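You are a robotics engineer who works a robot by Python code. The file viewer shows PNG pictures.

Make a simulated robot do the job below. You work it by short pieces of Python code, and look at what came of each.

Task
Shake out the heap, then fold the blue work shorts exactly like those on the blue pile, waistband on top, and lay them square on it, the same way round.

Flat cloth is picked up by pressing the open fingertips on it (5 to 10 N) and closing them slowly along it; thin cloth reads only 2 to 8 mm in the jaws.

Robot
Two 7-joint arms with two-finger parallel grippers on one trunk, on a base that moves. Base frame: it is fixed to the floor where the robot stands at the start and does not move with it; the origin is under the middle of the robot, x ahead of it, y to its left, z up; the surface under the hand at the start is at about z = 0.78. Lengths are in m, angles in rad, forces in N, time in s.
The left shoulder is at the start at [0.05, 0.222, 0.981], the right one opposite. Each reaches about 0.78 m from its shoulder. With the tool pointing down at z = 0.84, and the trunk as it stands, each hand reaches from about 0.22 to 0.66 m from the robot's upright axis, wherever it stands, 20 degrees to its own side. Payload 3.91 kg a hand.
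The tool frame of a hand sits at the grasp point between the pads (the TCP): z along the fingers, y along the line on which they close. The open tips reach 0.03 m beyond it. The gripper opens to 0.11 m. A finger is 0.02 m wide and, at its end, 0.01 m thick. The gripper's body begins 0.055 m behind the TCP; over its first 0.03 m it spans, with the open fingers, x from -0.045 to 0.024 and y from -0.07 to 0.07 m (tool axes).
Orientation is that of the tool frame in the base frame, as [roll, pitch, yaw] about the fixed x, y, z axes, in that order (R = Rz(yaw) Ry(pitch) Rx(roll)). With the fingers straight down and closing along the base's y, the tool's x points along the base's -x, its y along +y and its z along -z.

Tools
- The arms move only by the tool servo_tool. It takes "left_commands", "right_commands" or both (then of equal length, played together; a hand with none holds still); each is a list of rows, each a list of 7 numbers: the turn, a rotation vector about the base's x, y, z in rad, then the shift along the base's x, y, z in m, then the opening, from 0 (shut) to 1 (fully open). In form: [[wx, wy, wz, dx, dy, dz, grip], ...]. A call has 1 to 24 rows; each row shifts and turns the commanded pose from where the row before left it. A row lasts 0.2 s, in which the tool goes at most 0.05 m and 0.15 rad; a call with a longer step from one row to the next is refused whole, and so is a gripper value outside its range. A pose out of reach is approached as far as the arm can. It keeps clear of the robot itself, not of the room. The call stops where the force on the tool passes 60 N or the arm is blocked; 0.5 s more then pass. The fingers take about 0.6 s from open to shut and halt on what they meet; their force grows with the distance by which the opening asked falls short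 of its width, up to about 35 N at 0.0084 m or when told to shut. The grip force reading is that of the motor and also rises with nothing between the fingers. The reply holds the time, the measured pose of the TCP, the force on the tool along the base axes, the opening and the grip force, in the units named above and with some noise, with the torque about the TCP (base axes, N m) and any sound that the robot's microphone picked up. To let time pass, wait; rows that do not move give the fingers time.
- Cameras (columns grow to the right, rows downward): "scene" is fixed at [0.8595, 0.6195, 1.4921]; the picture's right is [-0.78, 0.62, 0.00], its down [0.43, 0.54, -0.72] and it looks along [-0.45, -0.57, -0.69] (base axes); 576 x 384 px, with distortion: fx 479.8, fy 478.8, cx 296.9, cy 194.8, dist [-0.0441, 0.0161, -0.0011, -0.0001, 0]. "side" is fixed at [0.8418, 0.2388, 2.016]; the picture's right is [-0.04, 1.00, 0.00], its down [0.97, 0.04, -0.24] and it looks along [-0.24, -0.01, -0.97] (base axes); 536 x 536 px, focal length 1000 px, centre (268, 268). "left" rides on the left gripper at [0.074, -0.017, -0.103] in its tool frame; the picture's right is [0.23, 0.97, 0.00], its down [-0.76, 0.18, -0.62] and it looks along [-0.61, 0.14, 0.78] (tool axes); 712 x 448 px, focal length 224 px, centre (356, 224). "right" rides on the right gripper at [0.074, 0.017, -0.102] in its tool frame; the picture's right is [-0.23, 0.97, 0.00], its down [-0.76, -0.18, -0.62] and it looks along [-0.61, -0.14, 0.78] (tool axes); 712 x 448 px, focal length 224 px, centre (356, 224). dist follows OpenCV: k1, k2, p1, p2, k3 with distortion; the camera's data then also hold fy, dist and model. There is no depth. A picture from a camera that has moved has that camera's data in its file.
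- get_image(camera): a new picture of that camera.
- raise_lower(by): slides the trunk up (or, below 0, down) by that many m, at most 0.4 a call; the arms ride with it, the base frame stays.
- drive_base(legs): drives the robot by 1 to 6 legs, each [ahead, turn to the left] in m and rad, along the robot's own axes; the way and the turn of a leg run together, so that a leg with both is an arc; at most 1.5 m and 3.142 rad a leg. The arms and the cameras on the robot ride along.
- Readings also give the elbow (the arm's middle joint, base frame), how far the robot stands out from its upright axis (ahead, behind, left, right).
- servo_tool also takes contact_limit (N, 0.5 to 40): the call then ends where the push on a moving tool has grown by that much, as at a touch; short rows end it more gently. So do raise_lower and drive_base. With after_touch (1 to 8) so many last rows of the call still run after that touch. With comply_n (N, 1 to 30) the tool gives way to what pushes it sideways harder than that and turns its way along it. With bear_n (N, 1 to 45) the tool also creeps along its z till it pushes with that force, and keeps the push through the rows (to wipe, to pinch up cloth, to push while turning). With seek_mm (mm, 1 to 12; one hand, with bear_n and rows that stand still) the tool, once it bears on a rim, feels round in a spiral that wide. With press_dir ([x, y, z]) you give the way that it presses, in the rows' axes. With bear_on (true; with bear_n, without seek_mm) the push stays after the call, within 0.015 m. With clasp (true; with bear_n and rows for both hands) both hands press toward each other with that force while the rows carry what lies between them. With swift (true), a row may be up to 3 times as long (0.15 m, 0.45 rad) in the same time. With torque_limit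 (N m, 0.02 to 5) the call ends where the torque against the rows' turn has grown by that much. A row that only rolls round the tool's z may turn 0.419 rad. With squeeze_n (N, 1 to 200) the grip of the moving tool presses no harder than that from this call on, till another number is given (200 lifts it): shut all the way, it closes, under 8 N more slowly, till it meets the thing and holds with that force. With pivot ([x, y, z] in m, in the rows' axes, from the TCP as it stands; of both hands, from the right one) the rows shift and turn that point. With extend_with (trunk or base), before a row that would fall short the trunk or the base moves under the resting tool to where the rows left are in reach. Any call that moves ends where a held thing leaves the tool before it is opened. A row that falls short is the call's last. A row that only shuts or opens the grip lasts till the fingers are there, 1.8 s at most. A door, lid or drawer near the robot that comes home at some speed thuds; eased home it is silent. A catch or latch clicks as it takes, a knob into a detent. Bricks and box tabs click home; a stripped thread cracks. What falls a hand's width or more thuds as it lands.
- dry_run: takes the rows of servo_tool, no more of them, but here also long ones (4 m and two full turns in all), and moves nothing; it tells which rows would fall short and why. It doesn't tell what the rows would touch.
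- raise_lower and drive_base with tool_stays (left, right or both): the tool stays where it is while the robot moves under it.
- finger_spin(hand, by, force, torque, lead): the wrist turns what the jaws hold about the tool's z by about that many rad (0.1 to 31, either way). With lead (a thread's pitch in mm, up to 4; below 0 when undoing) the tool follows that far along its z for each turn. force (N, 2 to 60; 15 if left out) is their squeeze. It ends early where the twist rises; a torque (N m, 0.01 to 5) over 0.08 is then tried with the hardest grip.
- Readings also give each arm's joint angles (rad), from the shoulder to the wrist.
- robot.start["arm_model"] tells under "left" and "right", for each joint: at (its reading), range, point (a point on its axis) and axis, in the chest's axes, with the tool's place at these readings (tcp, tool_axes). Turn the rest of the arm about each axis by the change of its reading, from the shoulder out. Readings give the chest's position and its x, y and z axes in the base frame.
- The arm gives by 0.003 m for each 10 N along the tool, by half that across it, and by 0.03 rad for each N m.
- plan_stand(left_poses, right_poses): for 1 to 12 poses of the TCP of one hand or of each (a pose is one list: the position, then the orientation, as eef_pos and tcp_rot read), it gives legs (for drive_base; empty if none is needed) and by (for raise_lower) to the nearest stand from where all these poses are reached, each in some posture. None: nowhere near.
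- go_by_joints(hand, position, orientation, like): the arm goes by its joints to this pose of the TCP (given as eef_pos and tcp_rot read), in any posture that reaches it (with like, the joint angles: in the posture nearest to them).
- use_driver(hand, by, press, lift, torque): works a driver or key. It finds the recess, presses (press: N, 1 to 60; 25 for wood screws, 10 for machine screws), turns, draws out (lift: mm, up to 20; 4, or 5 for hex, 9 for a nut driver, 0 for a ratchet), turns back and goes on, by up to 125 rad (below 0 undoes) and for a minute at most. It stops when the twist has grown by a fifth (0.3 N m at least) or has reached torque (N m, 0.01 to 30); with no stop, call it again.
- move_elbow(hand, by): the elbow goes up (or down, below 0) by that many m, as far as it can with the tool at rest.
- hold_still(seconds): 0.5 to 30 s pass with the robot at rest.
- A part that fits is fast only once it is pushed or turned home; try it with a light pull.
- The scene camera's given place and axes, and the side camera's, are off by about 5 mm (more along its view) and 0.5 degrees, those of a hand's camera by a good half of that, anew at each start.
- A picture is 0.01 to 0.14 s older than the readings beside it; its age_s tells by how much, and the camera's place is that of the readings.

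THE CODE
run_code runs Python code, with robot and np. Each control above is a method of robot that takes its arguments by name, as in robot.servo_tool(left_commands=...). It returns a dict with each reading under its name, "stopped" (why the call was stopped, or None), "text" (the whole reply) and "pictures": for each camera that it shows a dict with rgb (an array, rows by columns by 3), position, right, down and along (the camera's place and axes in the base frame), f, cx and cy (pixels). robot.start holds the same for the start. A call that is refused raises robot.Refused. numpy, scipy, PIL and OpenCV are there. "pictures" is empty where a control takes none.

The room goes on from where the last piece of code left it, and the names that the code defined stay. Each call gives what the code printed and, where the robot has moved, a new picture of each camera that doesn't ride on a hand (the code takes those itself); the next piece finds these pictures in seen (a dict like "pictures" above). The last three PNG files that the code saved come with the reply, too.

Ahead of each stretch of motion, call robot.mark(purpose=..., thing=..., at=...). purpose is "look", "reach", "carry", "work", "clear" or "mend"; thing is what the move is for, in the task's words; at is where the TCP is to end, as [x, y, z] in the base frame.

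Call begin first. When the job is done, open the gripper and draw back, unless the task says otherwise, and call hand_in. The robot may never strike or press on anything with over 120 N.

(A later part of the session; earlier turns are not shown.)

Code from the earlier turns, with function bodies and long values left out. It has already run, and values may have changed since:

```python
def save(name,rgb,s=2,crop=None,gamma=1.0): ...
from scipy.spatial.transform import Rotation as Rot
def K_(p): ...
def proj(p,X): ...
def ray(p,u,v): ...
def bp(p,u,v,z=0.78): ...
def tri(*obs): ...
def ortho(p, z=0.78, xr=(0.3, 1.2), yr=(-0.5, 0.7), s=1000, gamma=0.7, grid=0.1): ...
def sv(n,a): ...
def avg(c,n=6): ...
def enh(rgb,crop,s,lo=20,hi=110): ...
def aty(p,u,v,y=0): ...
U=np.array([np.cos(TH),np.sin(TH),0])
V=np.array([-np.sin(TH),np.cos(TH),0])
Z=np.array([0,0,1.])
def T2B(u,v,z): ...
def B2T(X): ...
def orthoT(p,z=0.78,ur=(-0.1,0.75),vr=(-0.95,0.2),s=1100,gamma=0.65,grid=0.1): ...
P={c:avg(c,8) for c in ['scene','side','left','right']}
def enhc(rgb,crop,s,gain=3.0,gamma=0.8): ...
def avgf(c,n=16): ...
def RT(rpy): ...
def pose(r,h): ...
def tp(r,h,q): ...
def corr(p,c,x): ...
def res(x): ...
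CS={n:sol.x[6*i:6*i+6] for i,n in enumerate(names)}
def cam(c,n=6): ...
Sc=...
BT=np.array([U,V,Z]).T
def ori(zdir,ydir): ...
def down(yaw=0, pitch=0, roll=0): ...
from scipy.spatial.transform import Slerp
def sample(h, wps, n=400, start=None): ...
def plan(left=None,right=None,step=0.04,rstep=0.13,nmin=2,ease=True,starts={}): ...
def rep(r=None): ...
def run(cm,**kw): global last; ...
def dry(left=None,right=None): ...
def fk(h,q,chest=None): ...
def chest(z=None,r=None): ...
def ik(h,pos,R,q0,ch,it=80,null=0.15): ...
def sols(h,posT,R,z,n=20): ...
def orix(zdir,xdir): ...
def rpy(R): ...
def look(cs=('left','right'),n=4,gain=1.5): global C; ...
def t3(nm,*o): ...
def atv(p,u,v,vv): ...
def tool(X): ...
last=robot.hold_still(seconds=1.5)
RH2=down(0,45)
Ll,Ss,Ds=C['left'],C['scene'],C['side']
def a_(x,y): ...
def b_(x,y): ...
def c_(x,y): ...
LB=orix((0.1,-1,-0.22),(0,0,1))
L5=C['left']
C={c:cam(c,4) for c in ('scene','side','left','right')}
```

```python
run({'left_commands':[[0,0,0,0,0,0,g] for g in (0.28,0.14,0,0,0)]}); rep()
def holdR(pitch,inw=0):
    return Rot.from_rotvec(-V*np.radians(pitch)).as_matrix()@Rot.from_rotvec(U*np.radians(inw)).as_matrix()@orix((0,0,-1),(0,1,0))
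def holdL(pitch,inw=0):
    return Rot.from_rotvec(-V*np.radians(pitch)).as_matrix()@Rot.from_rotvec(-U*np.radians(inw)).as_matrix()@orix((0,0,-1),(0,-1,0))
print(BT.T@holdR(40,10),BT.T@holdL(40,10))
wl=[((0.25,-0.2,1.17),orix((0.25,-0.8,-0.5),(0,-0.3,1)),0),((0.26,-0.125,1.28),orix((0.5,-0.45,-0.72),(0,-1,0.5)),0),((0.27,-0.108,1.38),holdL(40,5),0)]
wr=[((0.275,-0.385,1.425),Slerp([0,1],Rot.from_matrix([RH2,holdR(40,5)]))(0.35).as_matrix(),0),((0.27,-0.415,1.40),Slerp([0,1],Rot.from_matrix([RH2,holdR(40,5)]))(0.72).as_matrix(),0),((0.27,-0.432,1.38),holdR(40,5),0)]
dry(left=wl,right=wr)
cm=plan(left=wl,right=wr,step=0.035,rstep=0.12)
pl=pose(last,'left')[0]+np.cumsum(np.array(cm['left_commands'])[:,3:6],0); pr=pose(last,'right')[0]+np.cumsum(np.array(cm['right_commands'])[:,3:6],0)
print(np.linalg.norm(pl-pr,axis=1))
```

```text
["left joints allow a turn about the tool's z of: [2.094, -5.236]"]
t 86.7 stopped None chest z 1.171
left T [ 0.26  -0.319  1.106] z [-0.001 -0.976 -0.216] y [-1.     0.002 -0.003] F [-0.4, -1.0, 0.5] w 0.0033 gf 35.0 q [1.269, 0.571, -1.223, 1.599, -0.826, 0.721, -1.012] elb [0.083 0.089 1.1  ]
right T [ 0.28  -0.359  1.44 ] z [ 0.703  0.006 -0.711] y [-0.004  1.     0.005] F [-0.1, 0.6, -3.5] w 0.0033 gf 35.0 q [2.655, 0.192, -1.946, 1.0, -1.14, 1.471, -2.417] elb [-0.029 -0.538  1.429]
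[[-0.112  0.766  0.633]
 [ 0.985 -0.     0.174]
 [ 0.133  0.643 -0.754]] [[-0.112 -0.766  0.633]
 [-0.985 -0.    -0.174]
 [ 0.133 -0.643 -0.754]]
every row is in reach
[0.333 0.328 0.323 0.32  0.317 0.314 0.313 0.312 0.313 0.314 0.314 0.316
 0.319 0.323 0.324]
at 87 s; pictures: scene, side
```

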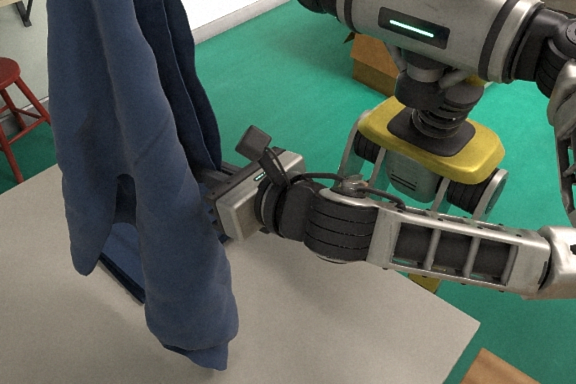

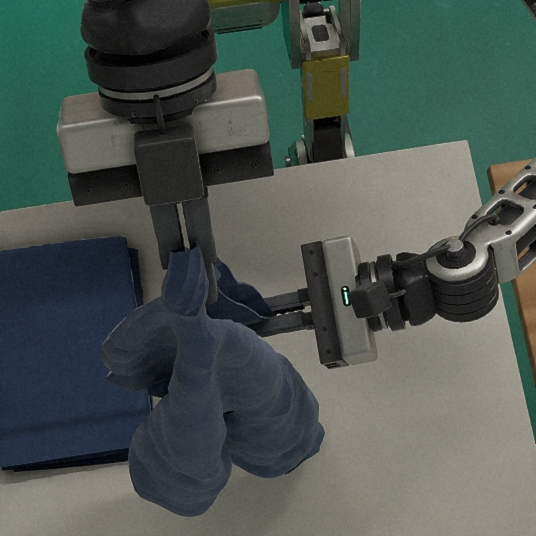

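```python
robot.mark(purpose='work',thing='blue work shorts: spread them by the waistband',at=T2B(0.27,-0.108,1.38).tolist())
run(cm); rep()
C={c:cam(c,1) for c in ('scene','side','left','right')}
sv('a.png',enhc(C['left']['rgb'],(0,0,712,300),2,1.8,0.9))
sv('b.png',enhc(C['right']['rgb'],(0,0,712,300),2,1.8,0.9))
```

```text
["left joints allow a turn about the tool's z of: [2.094, -3.84]", "right joints allow a turn about the tool's z of: [4.014, -2.094]"]
t 91.4 stopped None chest z 1.1704
left T [ 0.27  -0.109  1.38 ] z [ 0.64  -0.086 -0.763] y [-0.766  0.001 -0.643] F [0.7, -1.6, -1.6] w 0.0033 gf 35.1 q [2.342, 0.597, -1.461, 1.379, -1.484, 1.674, -0.771] elb [0.015 0.096 1.351]
right T [ 0.269 -0.432  1.38 ] z [ 0.639  0.085 -0.764] y [ 0.767 -0.     0.642] F [-2.0, 2.2, -0.5] w 0.0033 gf 34.8 q [2.686, 0.499, -2.028, 1.356, -1.089, 1.363, -0.85] elb [-0.048 -0.626  1.409]
at 94 s; pictures: scene, side, a.png, b.png
```

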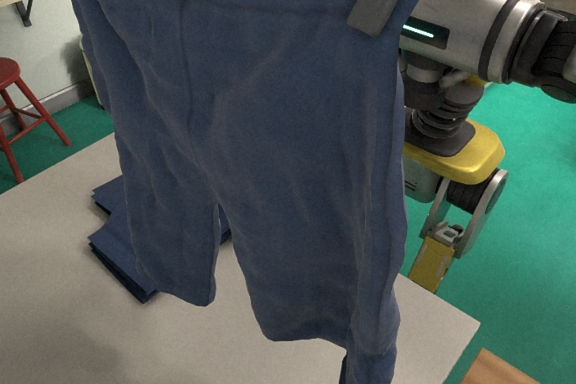

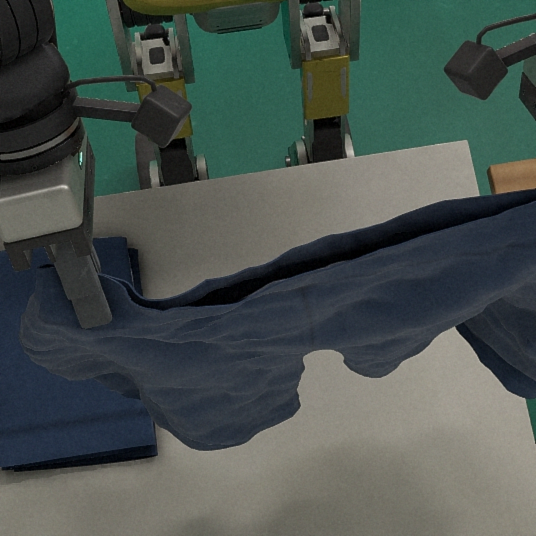

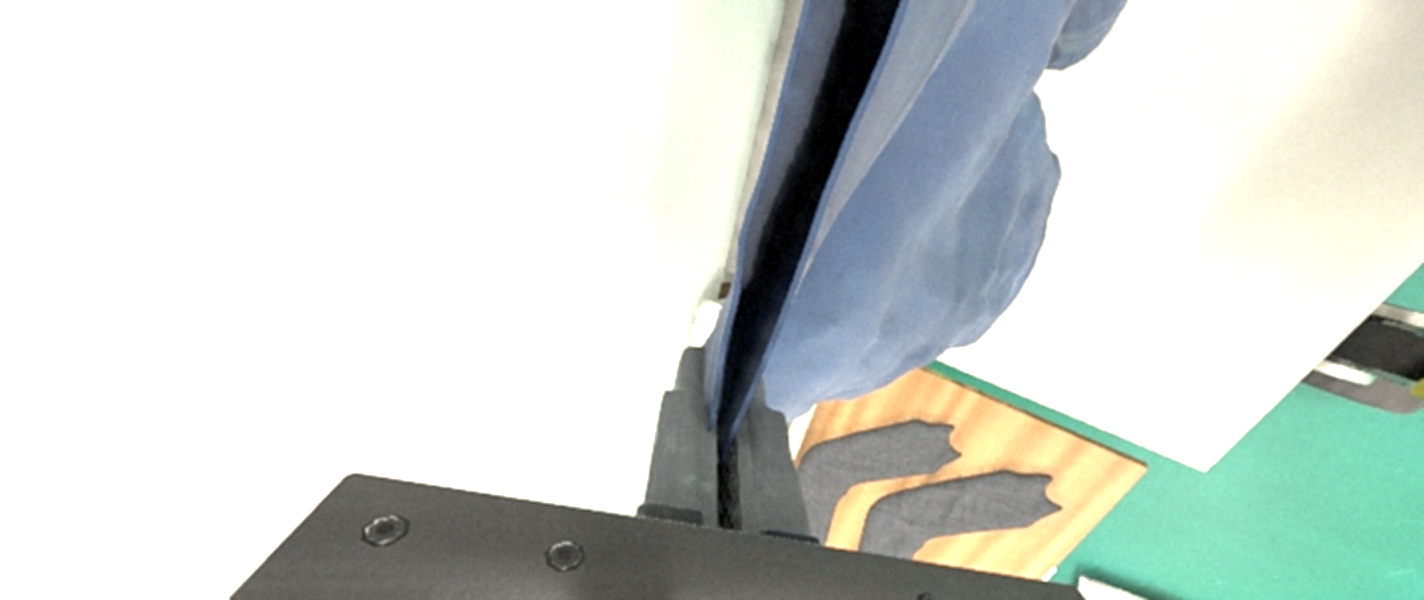

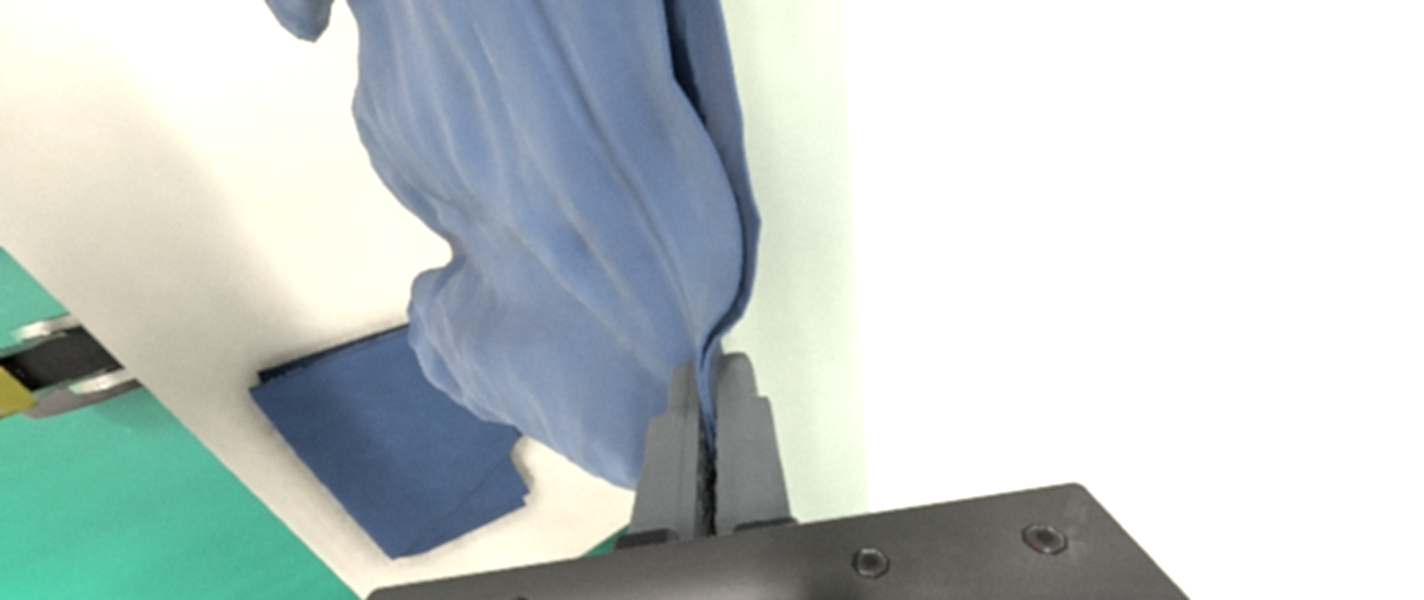

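```python
robot.mark(purpose='work',thing='blue work shorts: shake them out',at=T2B(0.27,-0.108,1.38).tolist())
run(plan(right=[((0.27,-0.436,1.38),holdR(40,23),0)],rstep=0.11))
def row(du,dv,dz,g=0): return [0,0,0]+(du*U+dv*V+dz*Z).tolist()+[g]
sh_=[row(0.05,0,0.05),row(0,0,0),row(-0.08,0,-0.09),row(0,0,0),row(0.08,0,0.09),row(0,0,0),row(-0.08,0,-0.09),row(0,0,0),row(0.08,0,0.09),row(0,0,0),row(-0.05,0,-0.05),row(0,0,0)]
print(robot.dry_run(left_commands=sh_,right_commands=sh_)['text'])
run({'left_commands':sh_,'right_commands':sh_},swift=True); rep()
last=robot.hold_still(seconds=2.0)
C={c:cam(c,1) for c in ('scene','side','left','right')}
C={c:cam(c,6) for c in ('scene','side','left','right')}
sv('a.png',enhc(C['scene']['rgb'],(40,0,460,384),3,2.6,0.8))
sv('b.png',np.vstack([enhc(C['left']['rgb'],(0,0,712,300),2,1.8,0.9),enhc(C['right']['rgb'],(0,0,712,300),2,1.8,0.9)]))
```

```text
["right joints allow a turn about the tool's z of: [4.189, -2.094]"]
every row is in reach
["left joints allow a turn about the tool's z of: [2.094, -3.84]", "right joints allow a turn about the tool's z of: [4.189, -2.094]"]
t 100.9 stopped None chest z 1.1709
left T [ 0.269 -0.108  1.38 ] z [ 0.64  -0.088 -0.763] y [-0.766 -0.001 -0.642] F [0.2, 0.7, -2.4] w 0.0033 gf 35.1 q [2.334, 0.602, -1.449, 1.384, -1.489, 1.679, -0.766] elb [0.016 0.097 1.35 ]
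right T [ 0.27  -0.436  1.381] z [ 0.59   0.39  -0.707] y [0.768 0.    0.641] F [-2.4, 0.8, -1.9] w 0.0033 gf 35.1 q [2.553, 0.677, -1.855, 1.381, -1.0, 1.272, -0.972] elb [-0.034 -0.671  1.371]
at 112 s; pictures: scene, side, a.png, b.png
```

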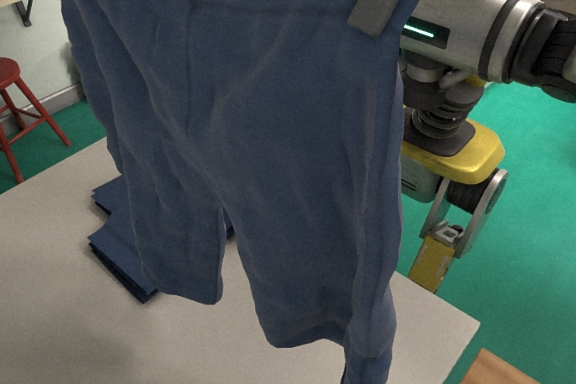

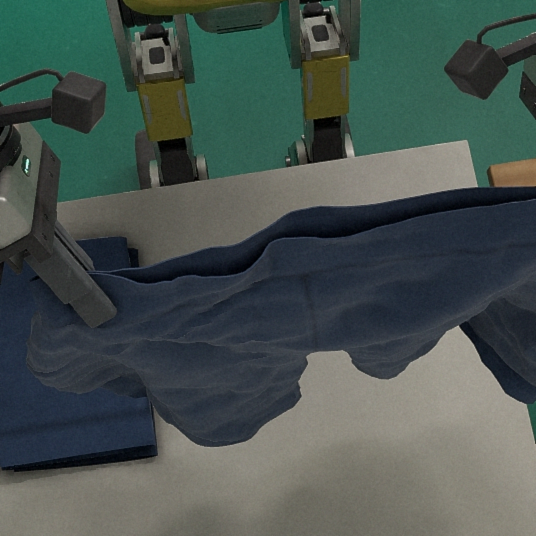

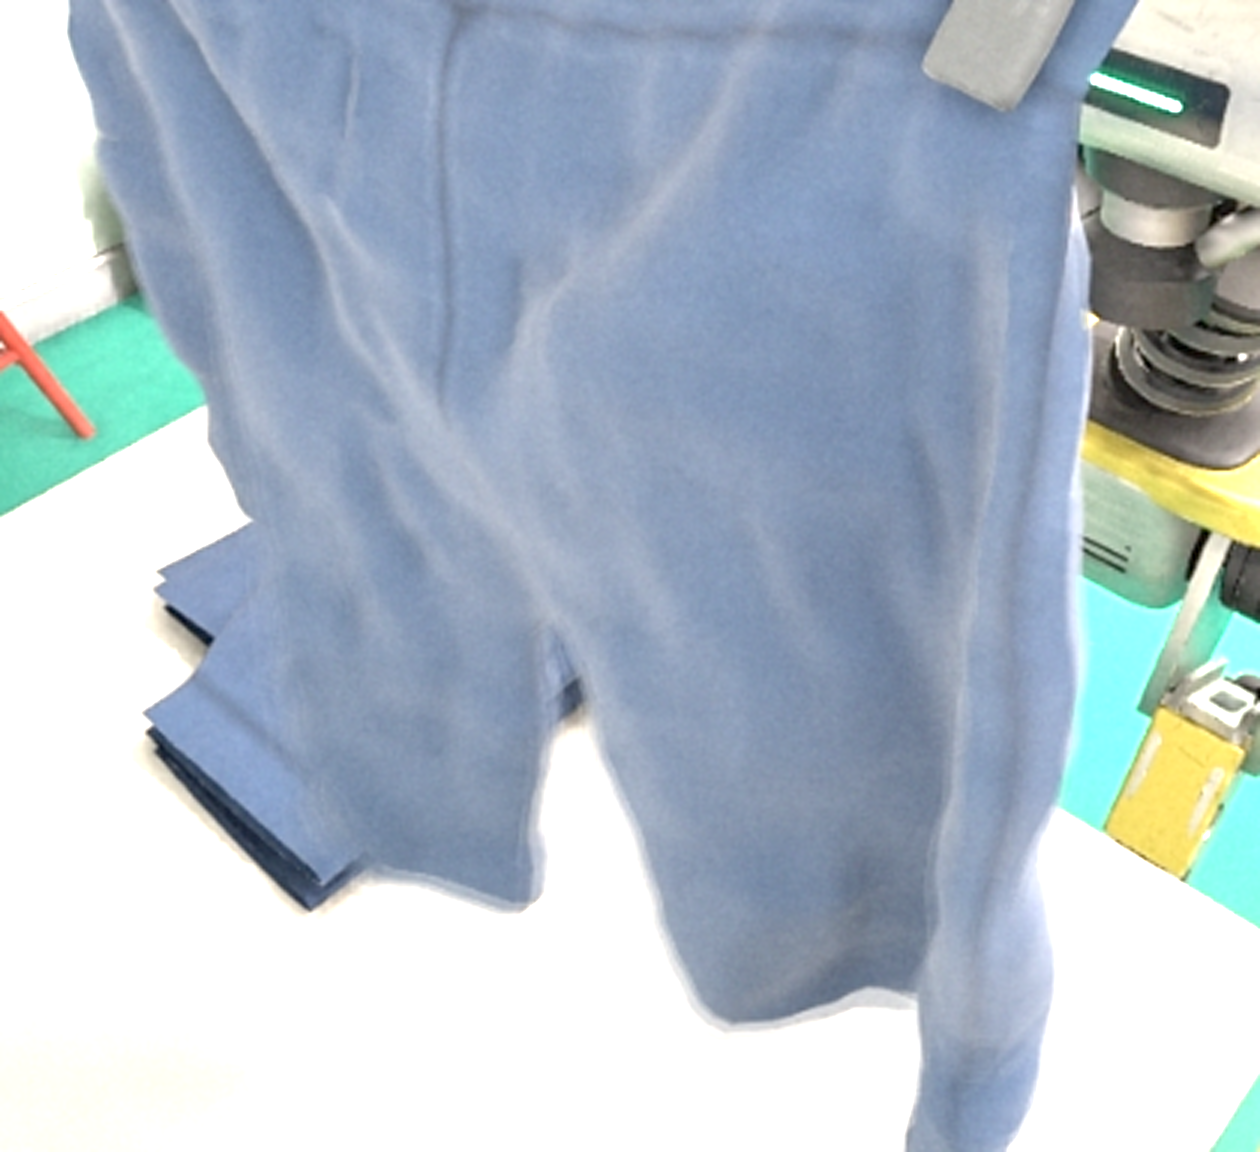

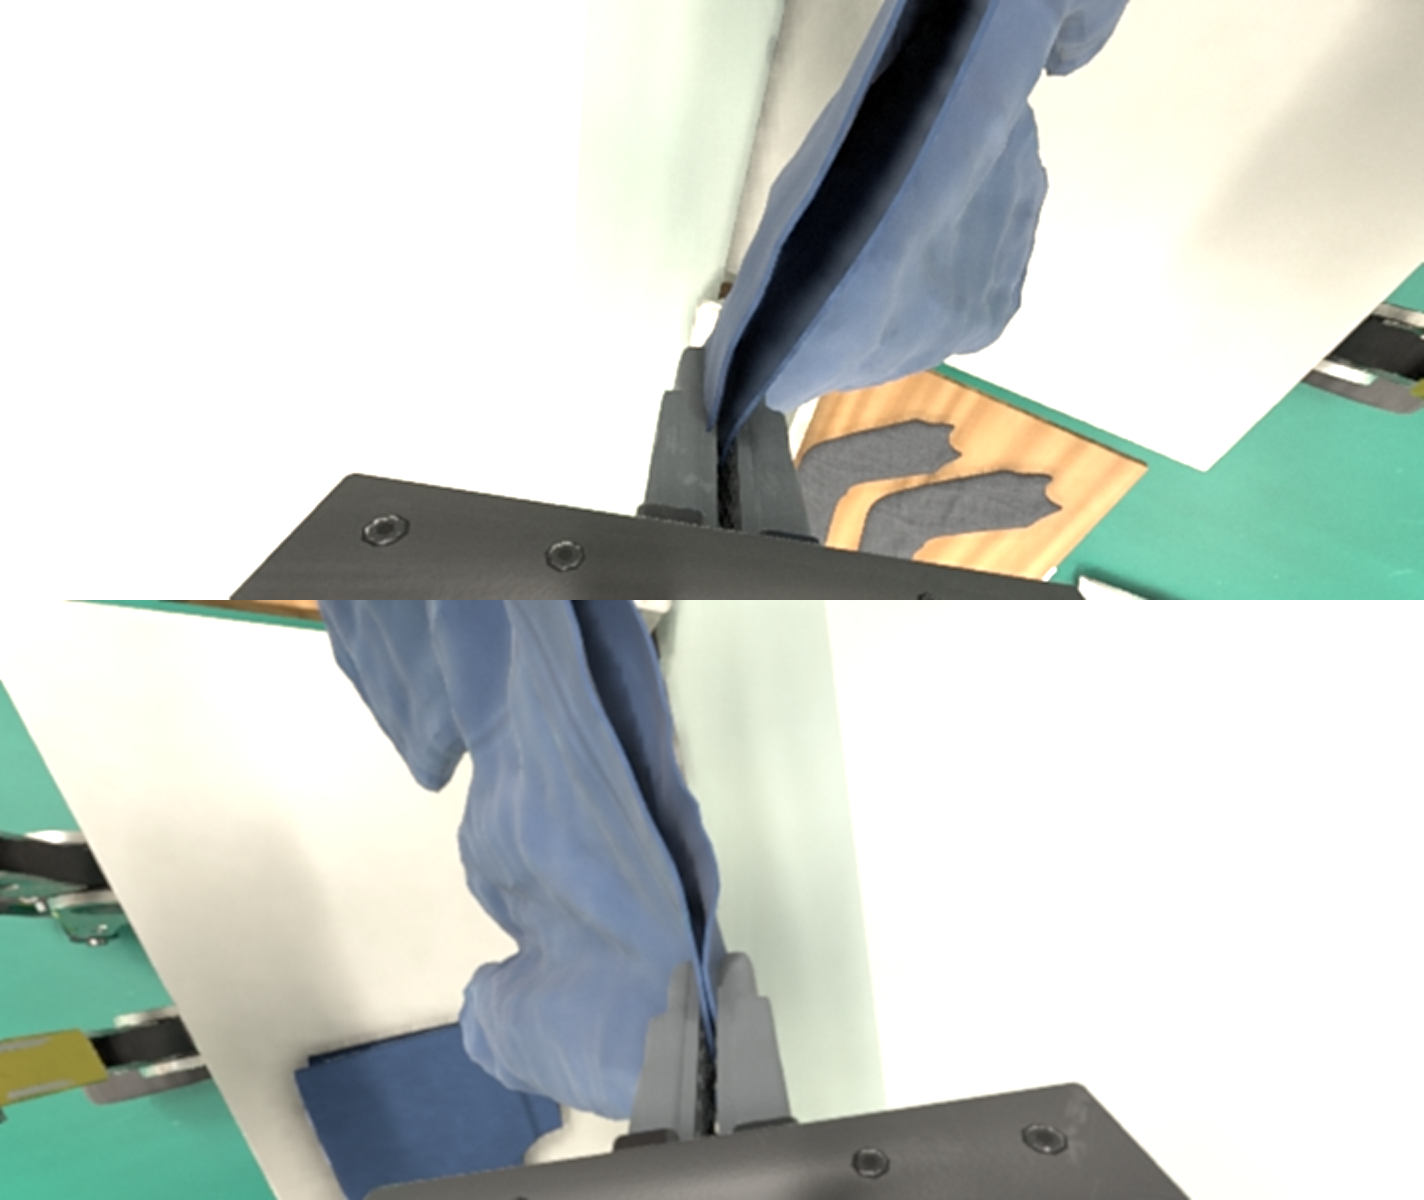

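```python
def chestT(u,v,hd=0,z=1.17):
    return T2B(u,v,z),BT@Rot.from_rotvec([0,0,np.radians(hd)]).as_matrix()
print(B2T(np.r_[last['robot x, y, heading'][:2],0]))
def simpath(h,q,wps,ch,n=6,null=0.1,verbose=True):
    q=np.array(q,float)
    for (pT,R) in wps:
        p0,R0,_,_=fk(h,q,ch); sl=Slerp([0,1],Rot.from_matrix([R0,R]))
        for s in np.linspace(0,1,n+1)[1:]:
            q,ep,er,el=ik(h,p0+(T2B(*pT)-p0)*s,sl(s).as_matrix(),q,ch,it=18,null=null)
        if verbose: print(h,np.round(pT,3),q.round(2),'err %.3f %.2f'%(ep,er),'elb',B2T(el))
    return q
ch1=chest(); ch2=chestT(-0.44,-0.278,-0.4)
ql=simpath('left',last['left_joint angles'],[((0.53,-0.092,1.36),holdL(65,5)),((0.33,-0.092,1.18),holdL(50,5)),((0.2,-0.092,1.05),holdL(50,5))],ch1)
qr=simpath('right',last['right_joint angles'],[((0.53,-0.428,1.36),holdR(65,23)),((0.33,-0.428,1.18),holdR(50,23)),((0.2,-0.428,1.05),holdR(50,23))],ch1)
ql=simpath('left',ql,[((0.2,-0.092,1.05),holdL(50,5)),((-0.03,-0.092,0.8),holdL(65,5))],ch2)
qr=simpath('right',qr,[((0.2,-0.428,1.05),holdR(50,23)),((-0.03,-0.428,0.8),holdR(65,23))],ch2)
def hinge(a,R0,pitch=65):
    ax=Rot.from_rotvec(-V*np.radians(pitch)).as_matrix()@(-Z)
    return Rot.from_rotvec(ax*np.radians(a)).as_matrix()@R0
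for a in (0,90,180): print(a,BT.T@hinge(a,holdL(65,5)))
simpath('left',ql,[((-0.03,-0.26+0.168*np.cos(np.radians(a)),0.8+0.14*np.sin(np.radians(a))),hinge(a,holdL(65,5))) for a in (45,90,135,180)],ch2)
```

```text
[-0.221 -0.278  0.   ]
left [ 0.53  -0.092  1.36 ] [ 2.03  0.04 -1.44  0.14 -1.68  0.9  -1.5 ] err 0.004 0.01 elb [ 0.097 -0.065  1.306]
left [ 0.33  -0.092  1.18 ] [ 1.86  0.87 -1.49  1.88 -2.01  1.27 -0.52] err 0.000 0.00 elb [0.032 0.159 1.231]
left [ 0.2   -0.092  1.05 ] [ 1.48  1.11 -1.47  2.49 -2.43  1.37 -0.16] err 0.000 0.00 elb [-0.018  0.204  1.159]
right [ 0.53  -0.428  1.36 ] [ 1.98  0.12 -1.3   0.26 -1.43  0.9  -1.73] err 0.017 0.01 elb [ 0.098 -0.517  1.294]
right [ 0.33  -0.428  1.18 ] [ 1.73  0.89 -1.36  1.83 -1.82  1.02 -0.73] err 0.000 0.00 elb [ 0.025 -0.718  1.206]
right [ 0.2   -0.428  1.05 ] [ 1.25  1.17 -1.26  2.44 -2.33  1.   -0.35] err 0.000 0.00 elb [-0.048 -0.766  1.134]
left [ 0.2   -0.092  1.05 ] [ 1.48  0.73 -1.44  1.56 -2.28  1.02 -0.61] err 0.000 0.00 elb [-0.152  0.125  1.152]
left [-0.03  -0.092  0.8  ] [ 0.62  0.98 -1.61  2.27 -2.86  1.26  0.18] err 0.153 0.86 elb [-0.282  0.178  1.02 ]
right [ 0.2   -0.428  1.05 ] [ 1.35  0.7  -1.26  1.49 -2.01  0.81 -0.93] err 0.000 0.00 elb [-0.158 -0.68   1.123]
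right [-0.03  -0.428  0.8  ] [-0.3   0.4  -0.3   1.96 -2.78  0.38 -1.49] err 0.000 0.00 elb [-0.455 -0.61   0.9  ]
0 [[-0.079 -0.423  0.903]
 [-0.996  0.    -0.087]
 [ 0.037 -0.906 -0.421]]
90 [[-0.5    0.     0.866]
 [ 0.     1.     0.   ]
 [-0.866  0.    -0.5  ]]
180 [[-0.079  0.423  0.903]
 [ 0.996 -0.     0.087]
 [ 0.037  0.906 -0.421]]
left [-0.03  -0.141  0.899] [ 1.81  0.29 -2.57  2.32 -2.86  1.51  0.25] err 0.009 0.16 elb [-0.104  0.016  1.222]
left [-0.03 -0.26  0.94] [ 1.75  0.07 -2.24  2.16 -2.64  1.63 -0.76] err 0.000 0.00 elb [-0.093 -0.054  1.21 ]
left [-0.03  -0.379  0.899] [ 1.55 -0.32 -2.18  1.66 -2.53  1.66 -1.63] err 0.000 0.00 elb [-0.112 -0.167  1.152]
left [-0.03  -0.428  0.8  ] [ 1.07 -0.4  -2.22  1.11 -2.86  1.6  -2.56] err 0.032 0.06 elb [-0.161 -0.189  1.03 ]
at 112 s; pictures: none, as the robot has not moved
```

```python
def test(du,pitch,endang=170,vc=-0.26):
    wl=[((0.51,vc+0.168,1.35),holdL(62,5),0),((0.33,vc+0.168,1.18),holdL(50,5),0),((0.2+du,vc+0.168,1.05),holdL(pitch,5),0),((-0.025+du,vc+0.168,0.81),holdL(pitch,8),0)]
    wr=[((0.51,vc-0.168,1.35),holdR(62,23),0),((0.33,vc-0.168,1.18),holdR(50,23),0),((0.2+du,vc-0.168,1.05),holdR(pitch,23),0),((-0.025+du,vc-0.168,0.81),holdR(pitch,23),0)]
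    for a in (45,90,135,180):
        wl.append(((-0.025+du,vc+0.168*np.cos(np.radians(a)),0.81+0.13*np.sin(np.radians(a))),hinge(a*endang/180,holdL(pitch,8),pitch),0))
        wr.append(((-0.08+du,vc-0.36,0.9),None,1))
    print(du,pitch,end=': '); dry(left=wl,right=wr)
for du,pt in [(0.15,45),(0.2,45),(0.2,55),(0.25,55),(0.25,65),(0.1,35)]: test(du,pt)
```

```text
0.15 45: left hand would fall short: row 4, 5, 8 (row 4: joint 5 at its end (1 is at the shoulder); short by 0.116 m and 0.017 rad; another posture of the arm reaches the last pose; with extend_with the robot looks for a place from which the rows are in reach)
right hand would fall short: row 1 (row 1: the arm is stretched; short by 0.004 m and 0.0 rad; another posture of the arm reaches the last pose; with extend_with the robot looks for a place from which the rows are in reach)
0.2 45: left hand would fall short: row 4, 5 (row 4: joint 5 at its end (1 is at the shoulder); short by 0.09 m and 0.0 rad; another posture of the arm reaches the last pose; with extend_with the robot looks for a place from which the rows are in reach)
right hand would fall short: row 1 (row 1: the arm is stretched; short by 0.004 m and 0.0 rad; another posture of the arm reaches the last pose; with extend_with the robot looks for a place from which the rows are in reach)
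0.2 55: left hand would fall short: row 4, 5, 6, 8 (row 4: joint 5 at its end (1 is at the shoulder); short by 0.175 m and 0.017 rad; another posture of the arm reaches the last pose; with extend_with the robot looks for a place from which the rows are in reach)
right hand would fall short: row 1 (row 1: the arm is stretched; short by 0.004 m and 0.0 rad; another posture of the arm reaches the last pose; with extend_with the robot looks for a place from which the rows are in reach)
0.25 55: left hand would fall short: row 4, 5, 8 (row 4: joint 5 at its end (1 is at the shoulder); short by 0.149 m and 0.017 rad; the last pose is in reach with the trunk moved by -0.05 m; with extend_with the robot looks for a place from which the rows are in reach)
right hand would fall short: row 1 (row 1: the arm is stretched; short by 0.004 m and 0.0 rad; another posture of the arm reaches the last pose; with extend_with the robot looks for a place from which the rows are in reach)
0.25 65: left hand would fall short: row 4, 5, 6, 8 (row 4: joint 5 at its end (1 is at the shoulder); short by 0.256 m and 0.035 rad; another posture of the arm reaches the last pose; with extend_with the robot looks for a place from which the rows are in reach)
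right hand would fall short: row 1 (row 1: the arm is stretched; short by 0.004 m and 0.0 rad; another posture of the arm reaches the last pose; with extend_with the robot looks for a place from which the rows are in reach)
0.1 35: left hand would fall short: row 4, 5, 6, 8 (row 4: joint 5 at its end (1 is at the shoulder); short by 0.074 m and 0.0 rad; another posture of the arm reaches the last pose; with extend_with the robot looks for a place from which the rows are in reach)
right hand would fall short: row 1 (row 1: the arm is stretched; short by 0.004 m and 0.0 rad; another posture of the arm reaches the last pose; with extend_with the robot looks for a place from which the rows are in reach)
at 112 s; pictures: scene, side
```

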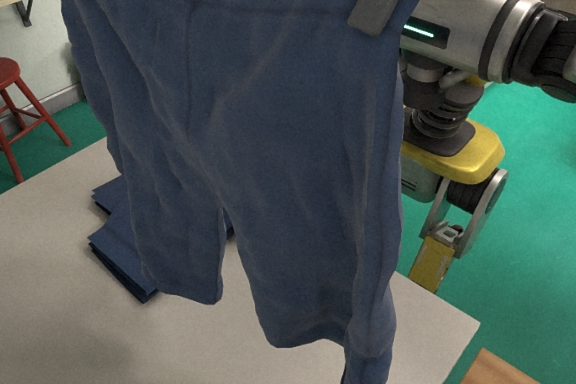

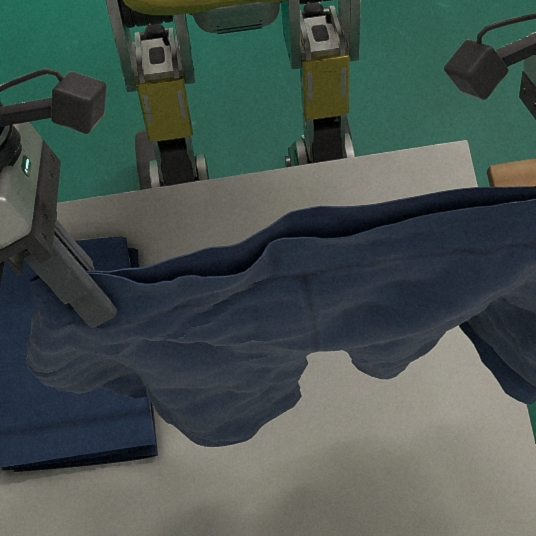

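```python
def test(du,dz,pitch,endang=170,vc=-0.26):
    wl=[((0.50,vc+0.168,1.35),holdL(62,5),0),((0.33,vc+0.168,1.18),holdL(50,5),0),((0.2,vc+0.168,1.05),holdL(pitch,5),0),((0.2+du,vc+0.168,1.05+dz),holdL(pitch,5),0),((-0.025+du,vc+0.168,0.81+dz),holdL(pitch,8),0)]
    wr=[((0.50,vc-0.168,1.35),holdR(62,23),0),((0.33,vc-0.168,1.18),holdR(50,23),0),((0.2,vc-0.168,1.05),holdR(pitch,23),0),((0.2+du,vc-0.168,1.05+dz),holdR(pitch,23),0),((-0.025+du,vc-0.168,0.81+dz),holdR(pitch,23),0)]
    for a in (45,90,135,180):
        wl.append(((-0.025+du,vc+0.168*np.cos(np.radians(a)),0.81+dz+0.13*np.sin(np.radians(a))),hinge(a*endang/180,holdL(pitch,8),pitch),0))
        wr.append(((-0.05+du,vc-0.38,0.9+dz),None,1))
    print(du,dz,pitch,end=': '); dry(left=wl,right=wr)
for du,dz,pt in [(0.15,0.2,45),(0.2,0.2,45),(0.2,0.2,55),(0.2,0.25,55),(0.22,0.25,65),(0.1,0.2,35)]: test(du,dz,pt)
```

```text
0.15 0.2 45: left hand would fall short: row 5, 6, 7 (row 5: joint 4 at its end (1 is at the shoulder); short by 0.082 m and 0.0 rad; another posture of the arm reaches the last pose; with extend_with the robot looks for a place from which the rows are in reach)
right hand would fall short: row 5, 6, 7 (row 5: joint 4 at its end (1 is at the shoulder); short by 0.066 m and 0.0 rad; another posture of the arm reaches the last pose; with extend_with the robot looks for a place from which the rows are in reach)
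0.2 0.2 45: left hand would fall short: row 5, 6 (row 5: joint 4 at its end (1 is at the shoulder); short by 0.011 m and 0.0 rad; another posture of the arm reaches the last pose; with extend_with the robot looks for a place from which the rows are in reach)
0.2 0.2 55: left hand would fall short: row 3, 5, 6 (row 3: joint 4 at its end (1 is at the shoulder); short by 0.006 m and 0.0 rad; another posture of the arm reaches the last pose; with extend_with the robot looks for a place from which the rows are in reach)
right hand would fall short: row 5, 6 (row 5: joint 4 at its end (1 is at the shoulder); short by 0.012 m and 0.0 rad; another posture of the arm reaches the last pose; with extend_with the robot looks for a place from which the rows are in reach)
0.2 0.25 55: left hand would fall short: row 3, 5, 6 (row 3: joint 4 at its end (1 is at the shoulder); short by 0.006 m and 0.0 rad; another posture of the arm reaches the last pose; with extend_with the robot looks for a place from which the rows are in reach)
right hand would fall short: row 5, 6 (row 5: joint 4 at its end (1 is at the shoulder); short by 0.021 m and 0.0 rad; another posture of the arm reaches the last pose; with extend_with the robot looks for a place from which the rows are in reach)
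0.22 0.25 65: left hand would fall short: row 3, 5, 6 (row 3: joint 4 at its end (1 is at the shoulder); short by 0.024 m and 0.035 rad; another posture of the arm reaches the last pose; with extend_with the robot looks for a place from which the rows are in reach)
right hand would fall short: row 5, 6 (row 5: joint 4 at its end (1 is at the shoulder); short by 0.011 m and 0.0 rad; another posture of the arm reaches the last pose; with extend_with the robot looks for a place from which the rows are in reach)
0.1 0.2 35: left hand would fall short: row 5, 6, 7 (row 5: joint 4 at its end (1 is at the shoulder); short by 0.105 m and 0.017 rad; another posture of the arm reaches the last pose; with extend_with the robot looks for a place from which the rows are in reach)
right hand would fall short: row 5, 6, 7 (row 5: joint 4 at its end (1 is at the shoulder); short by 0.095 m and 0.0 rad; another posture of the arm reaches the last pose; with extend_with the robot looks for a place from which the rows are in reach)
at 112 s; pictures: scene, side
```

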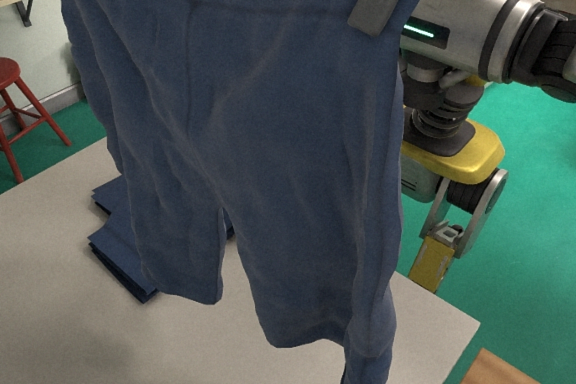

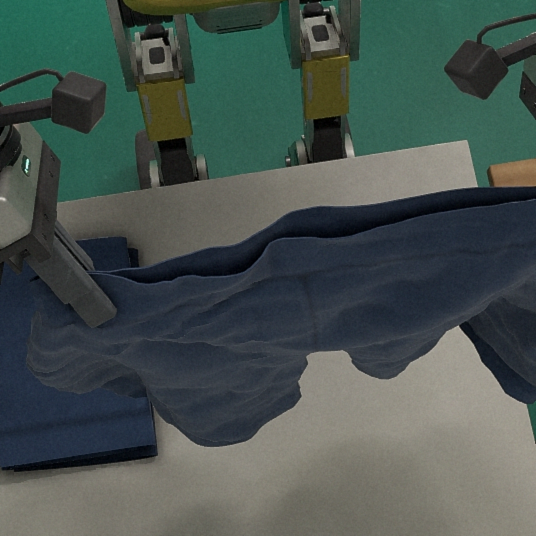

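```python
vc=-0.26; hw=0.168
pts=[(0.495,1.35,62),(0.44,1.275,58),(0.33,1.18,52),(0.22,1.07,48)]
wl=[((u,vc+hw,z),holdL(p,6),0) for u,z,p in pts]; wr=[((u,vc-hw,z),holdR(p,21),0) for u,z,p in pts]
dry(left=wl,right=wr)
robot.mark(purpose='work',thing='blue work shorts: lay them out flat',at=T2B(-0.025,vc+hw,0.81).tolist())
run(plan(left=wl,right=wr,step=0.033)); rep()
C={c:cam(c,2) for c in ('scene','side','left','right')}
sv('b.png',np.vstack([enhc(C['left']['rgb'],(0,0,712,300),2,1.5,0.9),enhc(C['right']['rgb'],(0,0,712,300),2,1.5,0.9)]))
```

```text
every row is in reach
["left joints allow a turn about the tool's z of: [3.142, -3.316]", "right joints allow a turn about the tool's z of: [3.316, -3.142]"]
t 116.9 stopped None chest z 1.1706
left T [ 0.22  -0.092  1.07 ] z [ 0.743 -0.102 -0.661] y [-0.665 -0.002 -0.747] F [0.9, -1.5, -1.1] w 0.0033 gf 34.6 q [1.855, 1.089, -1.77, 2.4, -2.264, 1.23, -0.138] elb [-0.017  0.2    1.21 ]
right T [ 0.219 -0.428  1.07 ] z [ 0.696  0.36  -0.621] y [0.664 0.004 0.747] F [-1.7, 2.3, -0.7] w 0.0033 gf 34.6 q [2.164, 1.056, -2.155, 2.36, -2.243, 0.768, -0.098] elb [-0.036 -0.75   1.251]
at 118 s; pictures: scene, side, b.png
```

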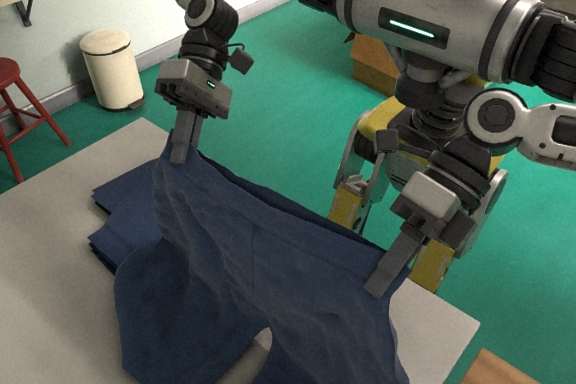

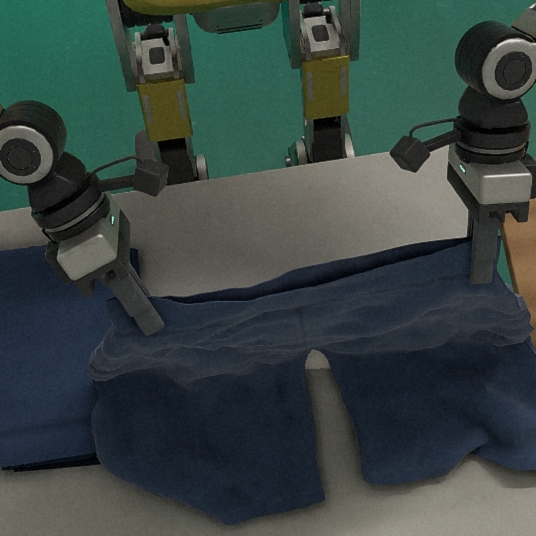

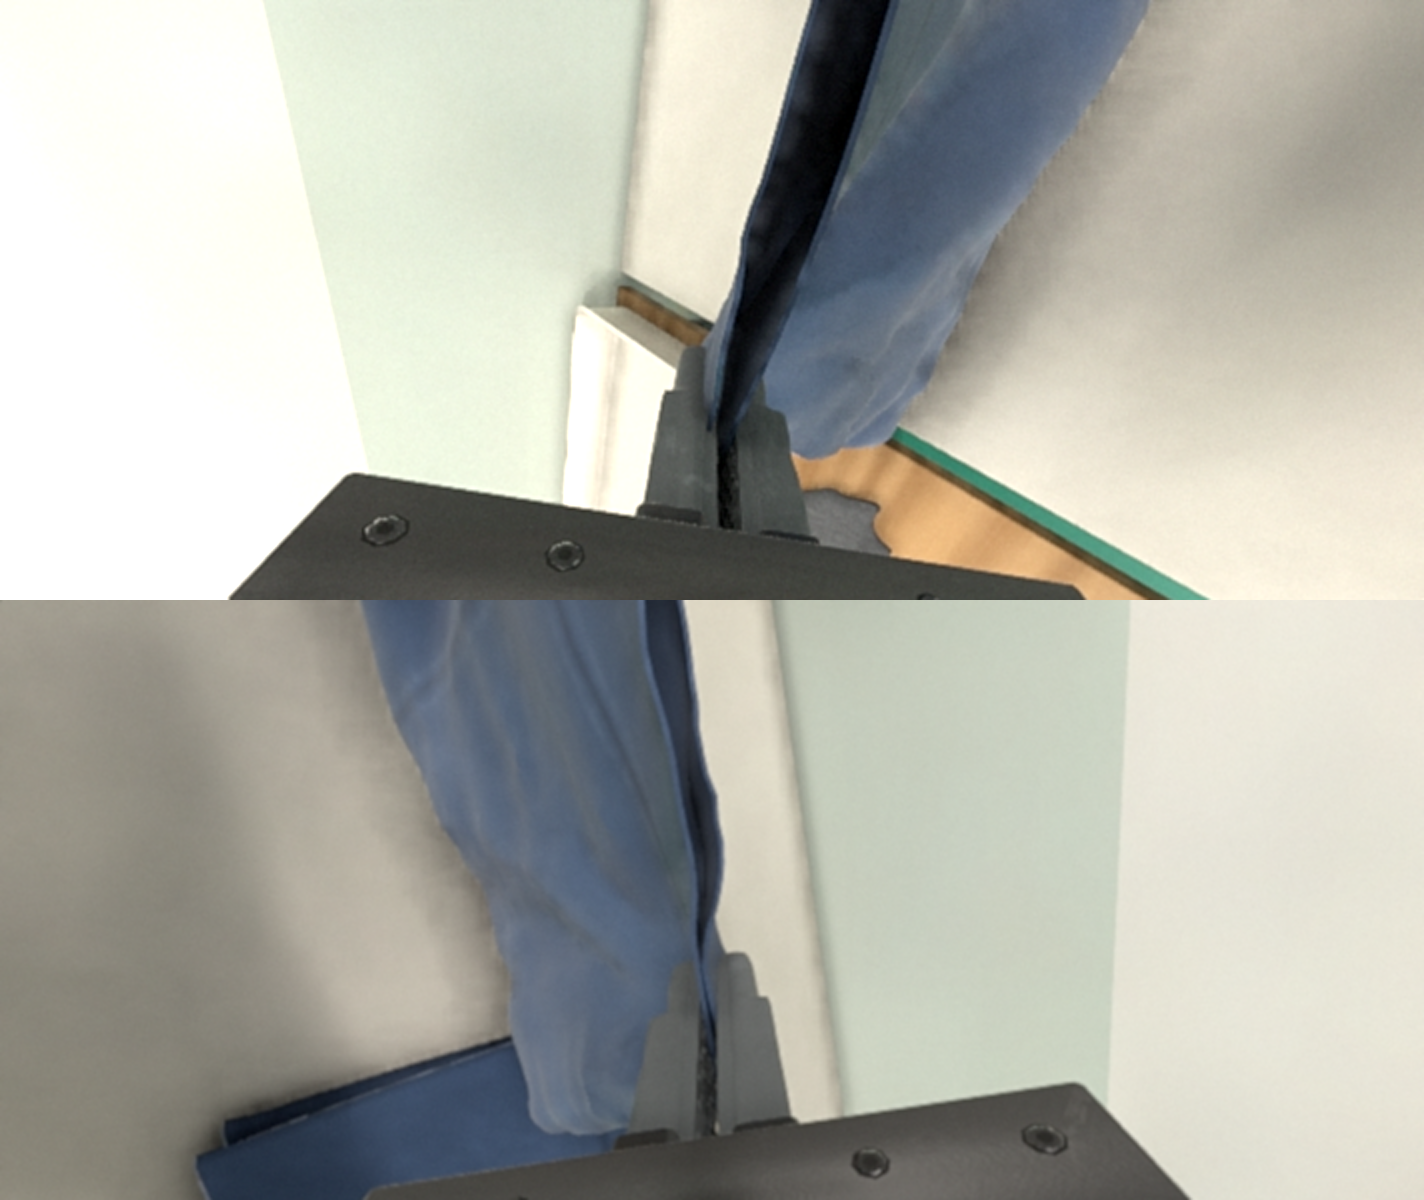

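```python
C={c:cam(c,10) for c in ('scene','side')}
def oT(p,**k):
    q=dict(p); q['rgb']=np.clip(p['rgb']*k.pop('gain',1.8),0,255).astype(np.uint8); return orthoT(q,**k)
sv('a.png',oT(C['side'],z=0.785,ur=(0.1,0.6),vr=(-0.65,0.1),s=1700,gamma=0.8,gain=2.2))
sv('b.png',enhc(C['scene']['rgb'],(70,150,330,384),5,3.0,0.8))
```

```text
at 118 s; pictures: a.png, b.png
```

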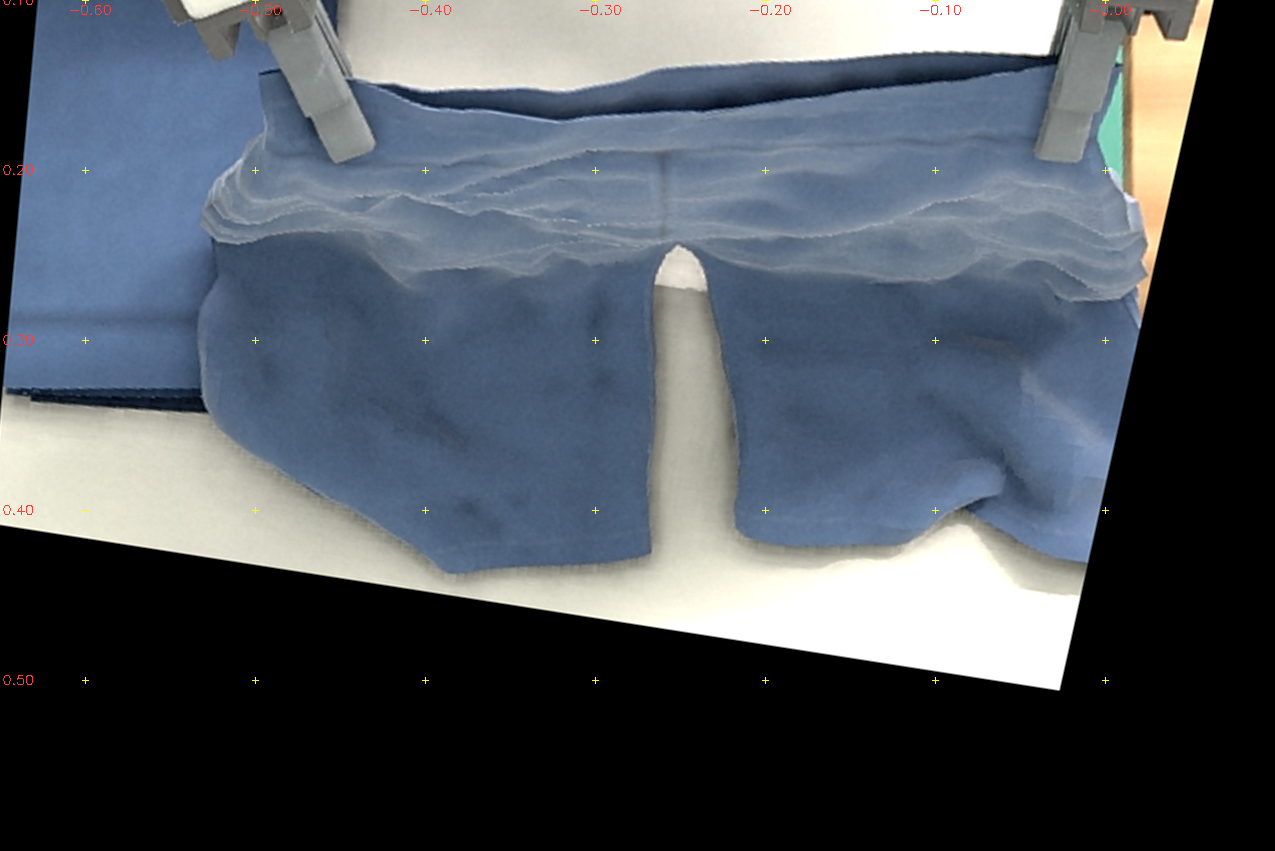

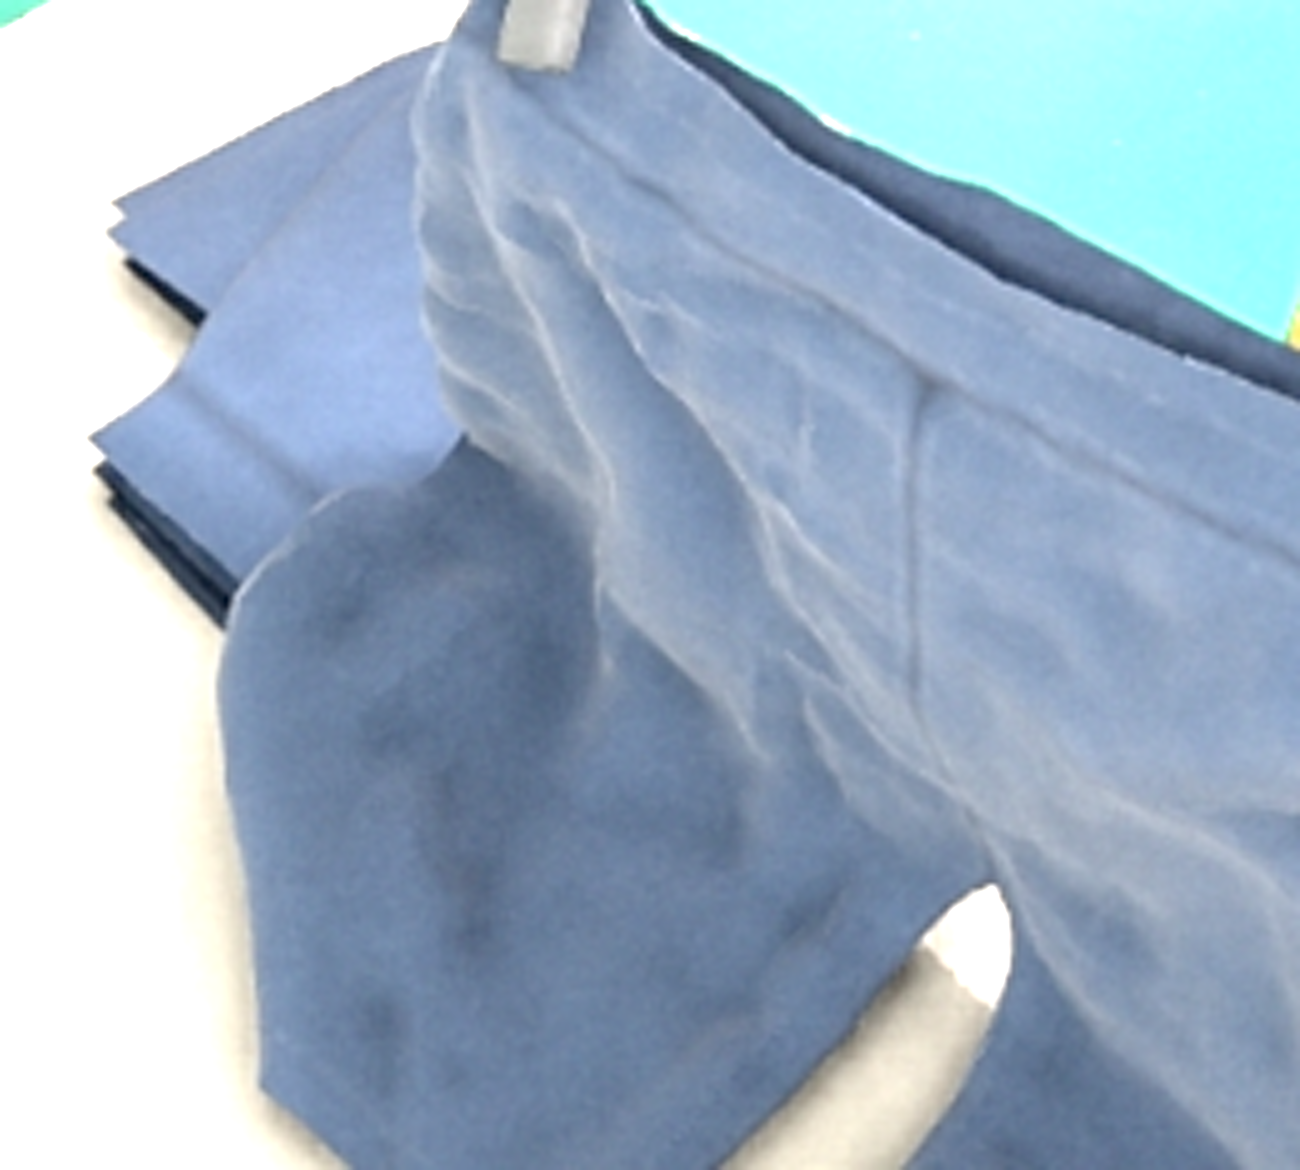

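```python
S1=corr(P['scene'],'scene',CS['scene'])
for nm,p,(u,v) in [('box corner0',Sc,(354,78)),('box corner',Sc,(388,95)),('box2',C['scene'],(395,98))]:
    print(nm,B2T(bp(p,u,v,0.0)))
print(last['stands out'],last['trunk travel left (down, up)'])
sv('a.png',enhc(C['scene']['rgb'],(300,0,576,200),5,1.5,0.8))
```

```text
box corner0 [-1.638 -1.345  0.   ]
box corner [-1.612 -1.09   0.   ]
box2 [-1.612 -1.043  0.   ]
[0.47, 0.29, 0.54, 0.54] [-0.413, 0.07]
at 118 s; pictures: a.png
```

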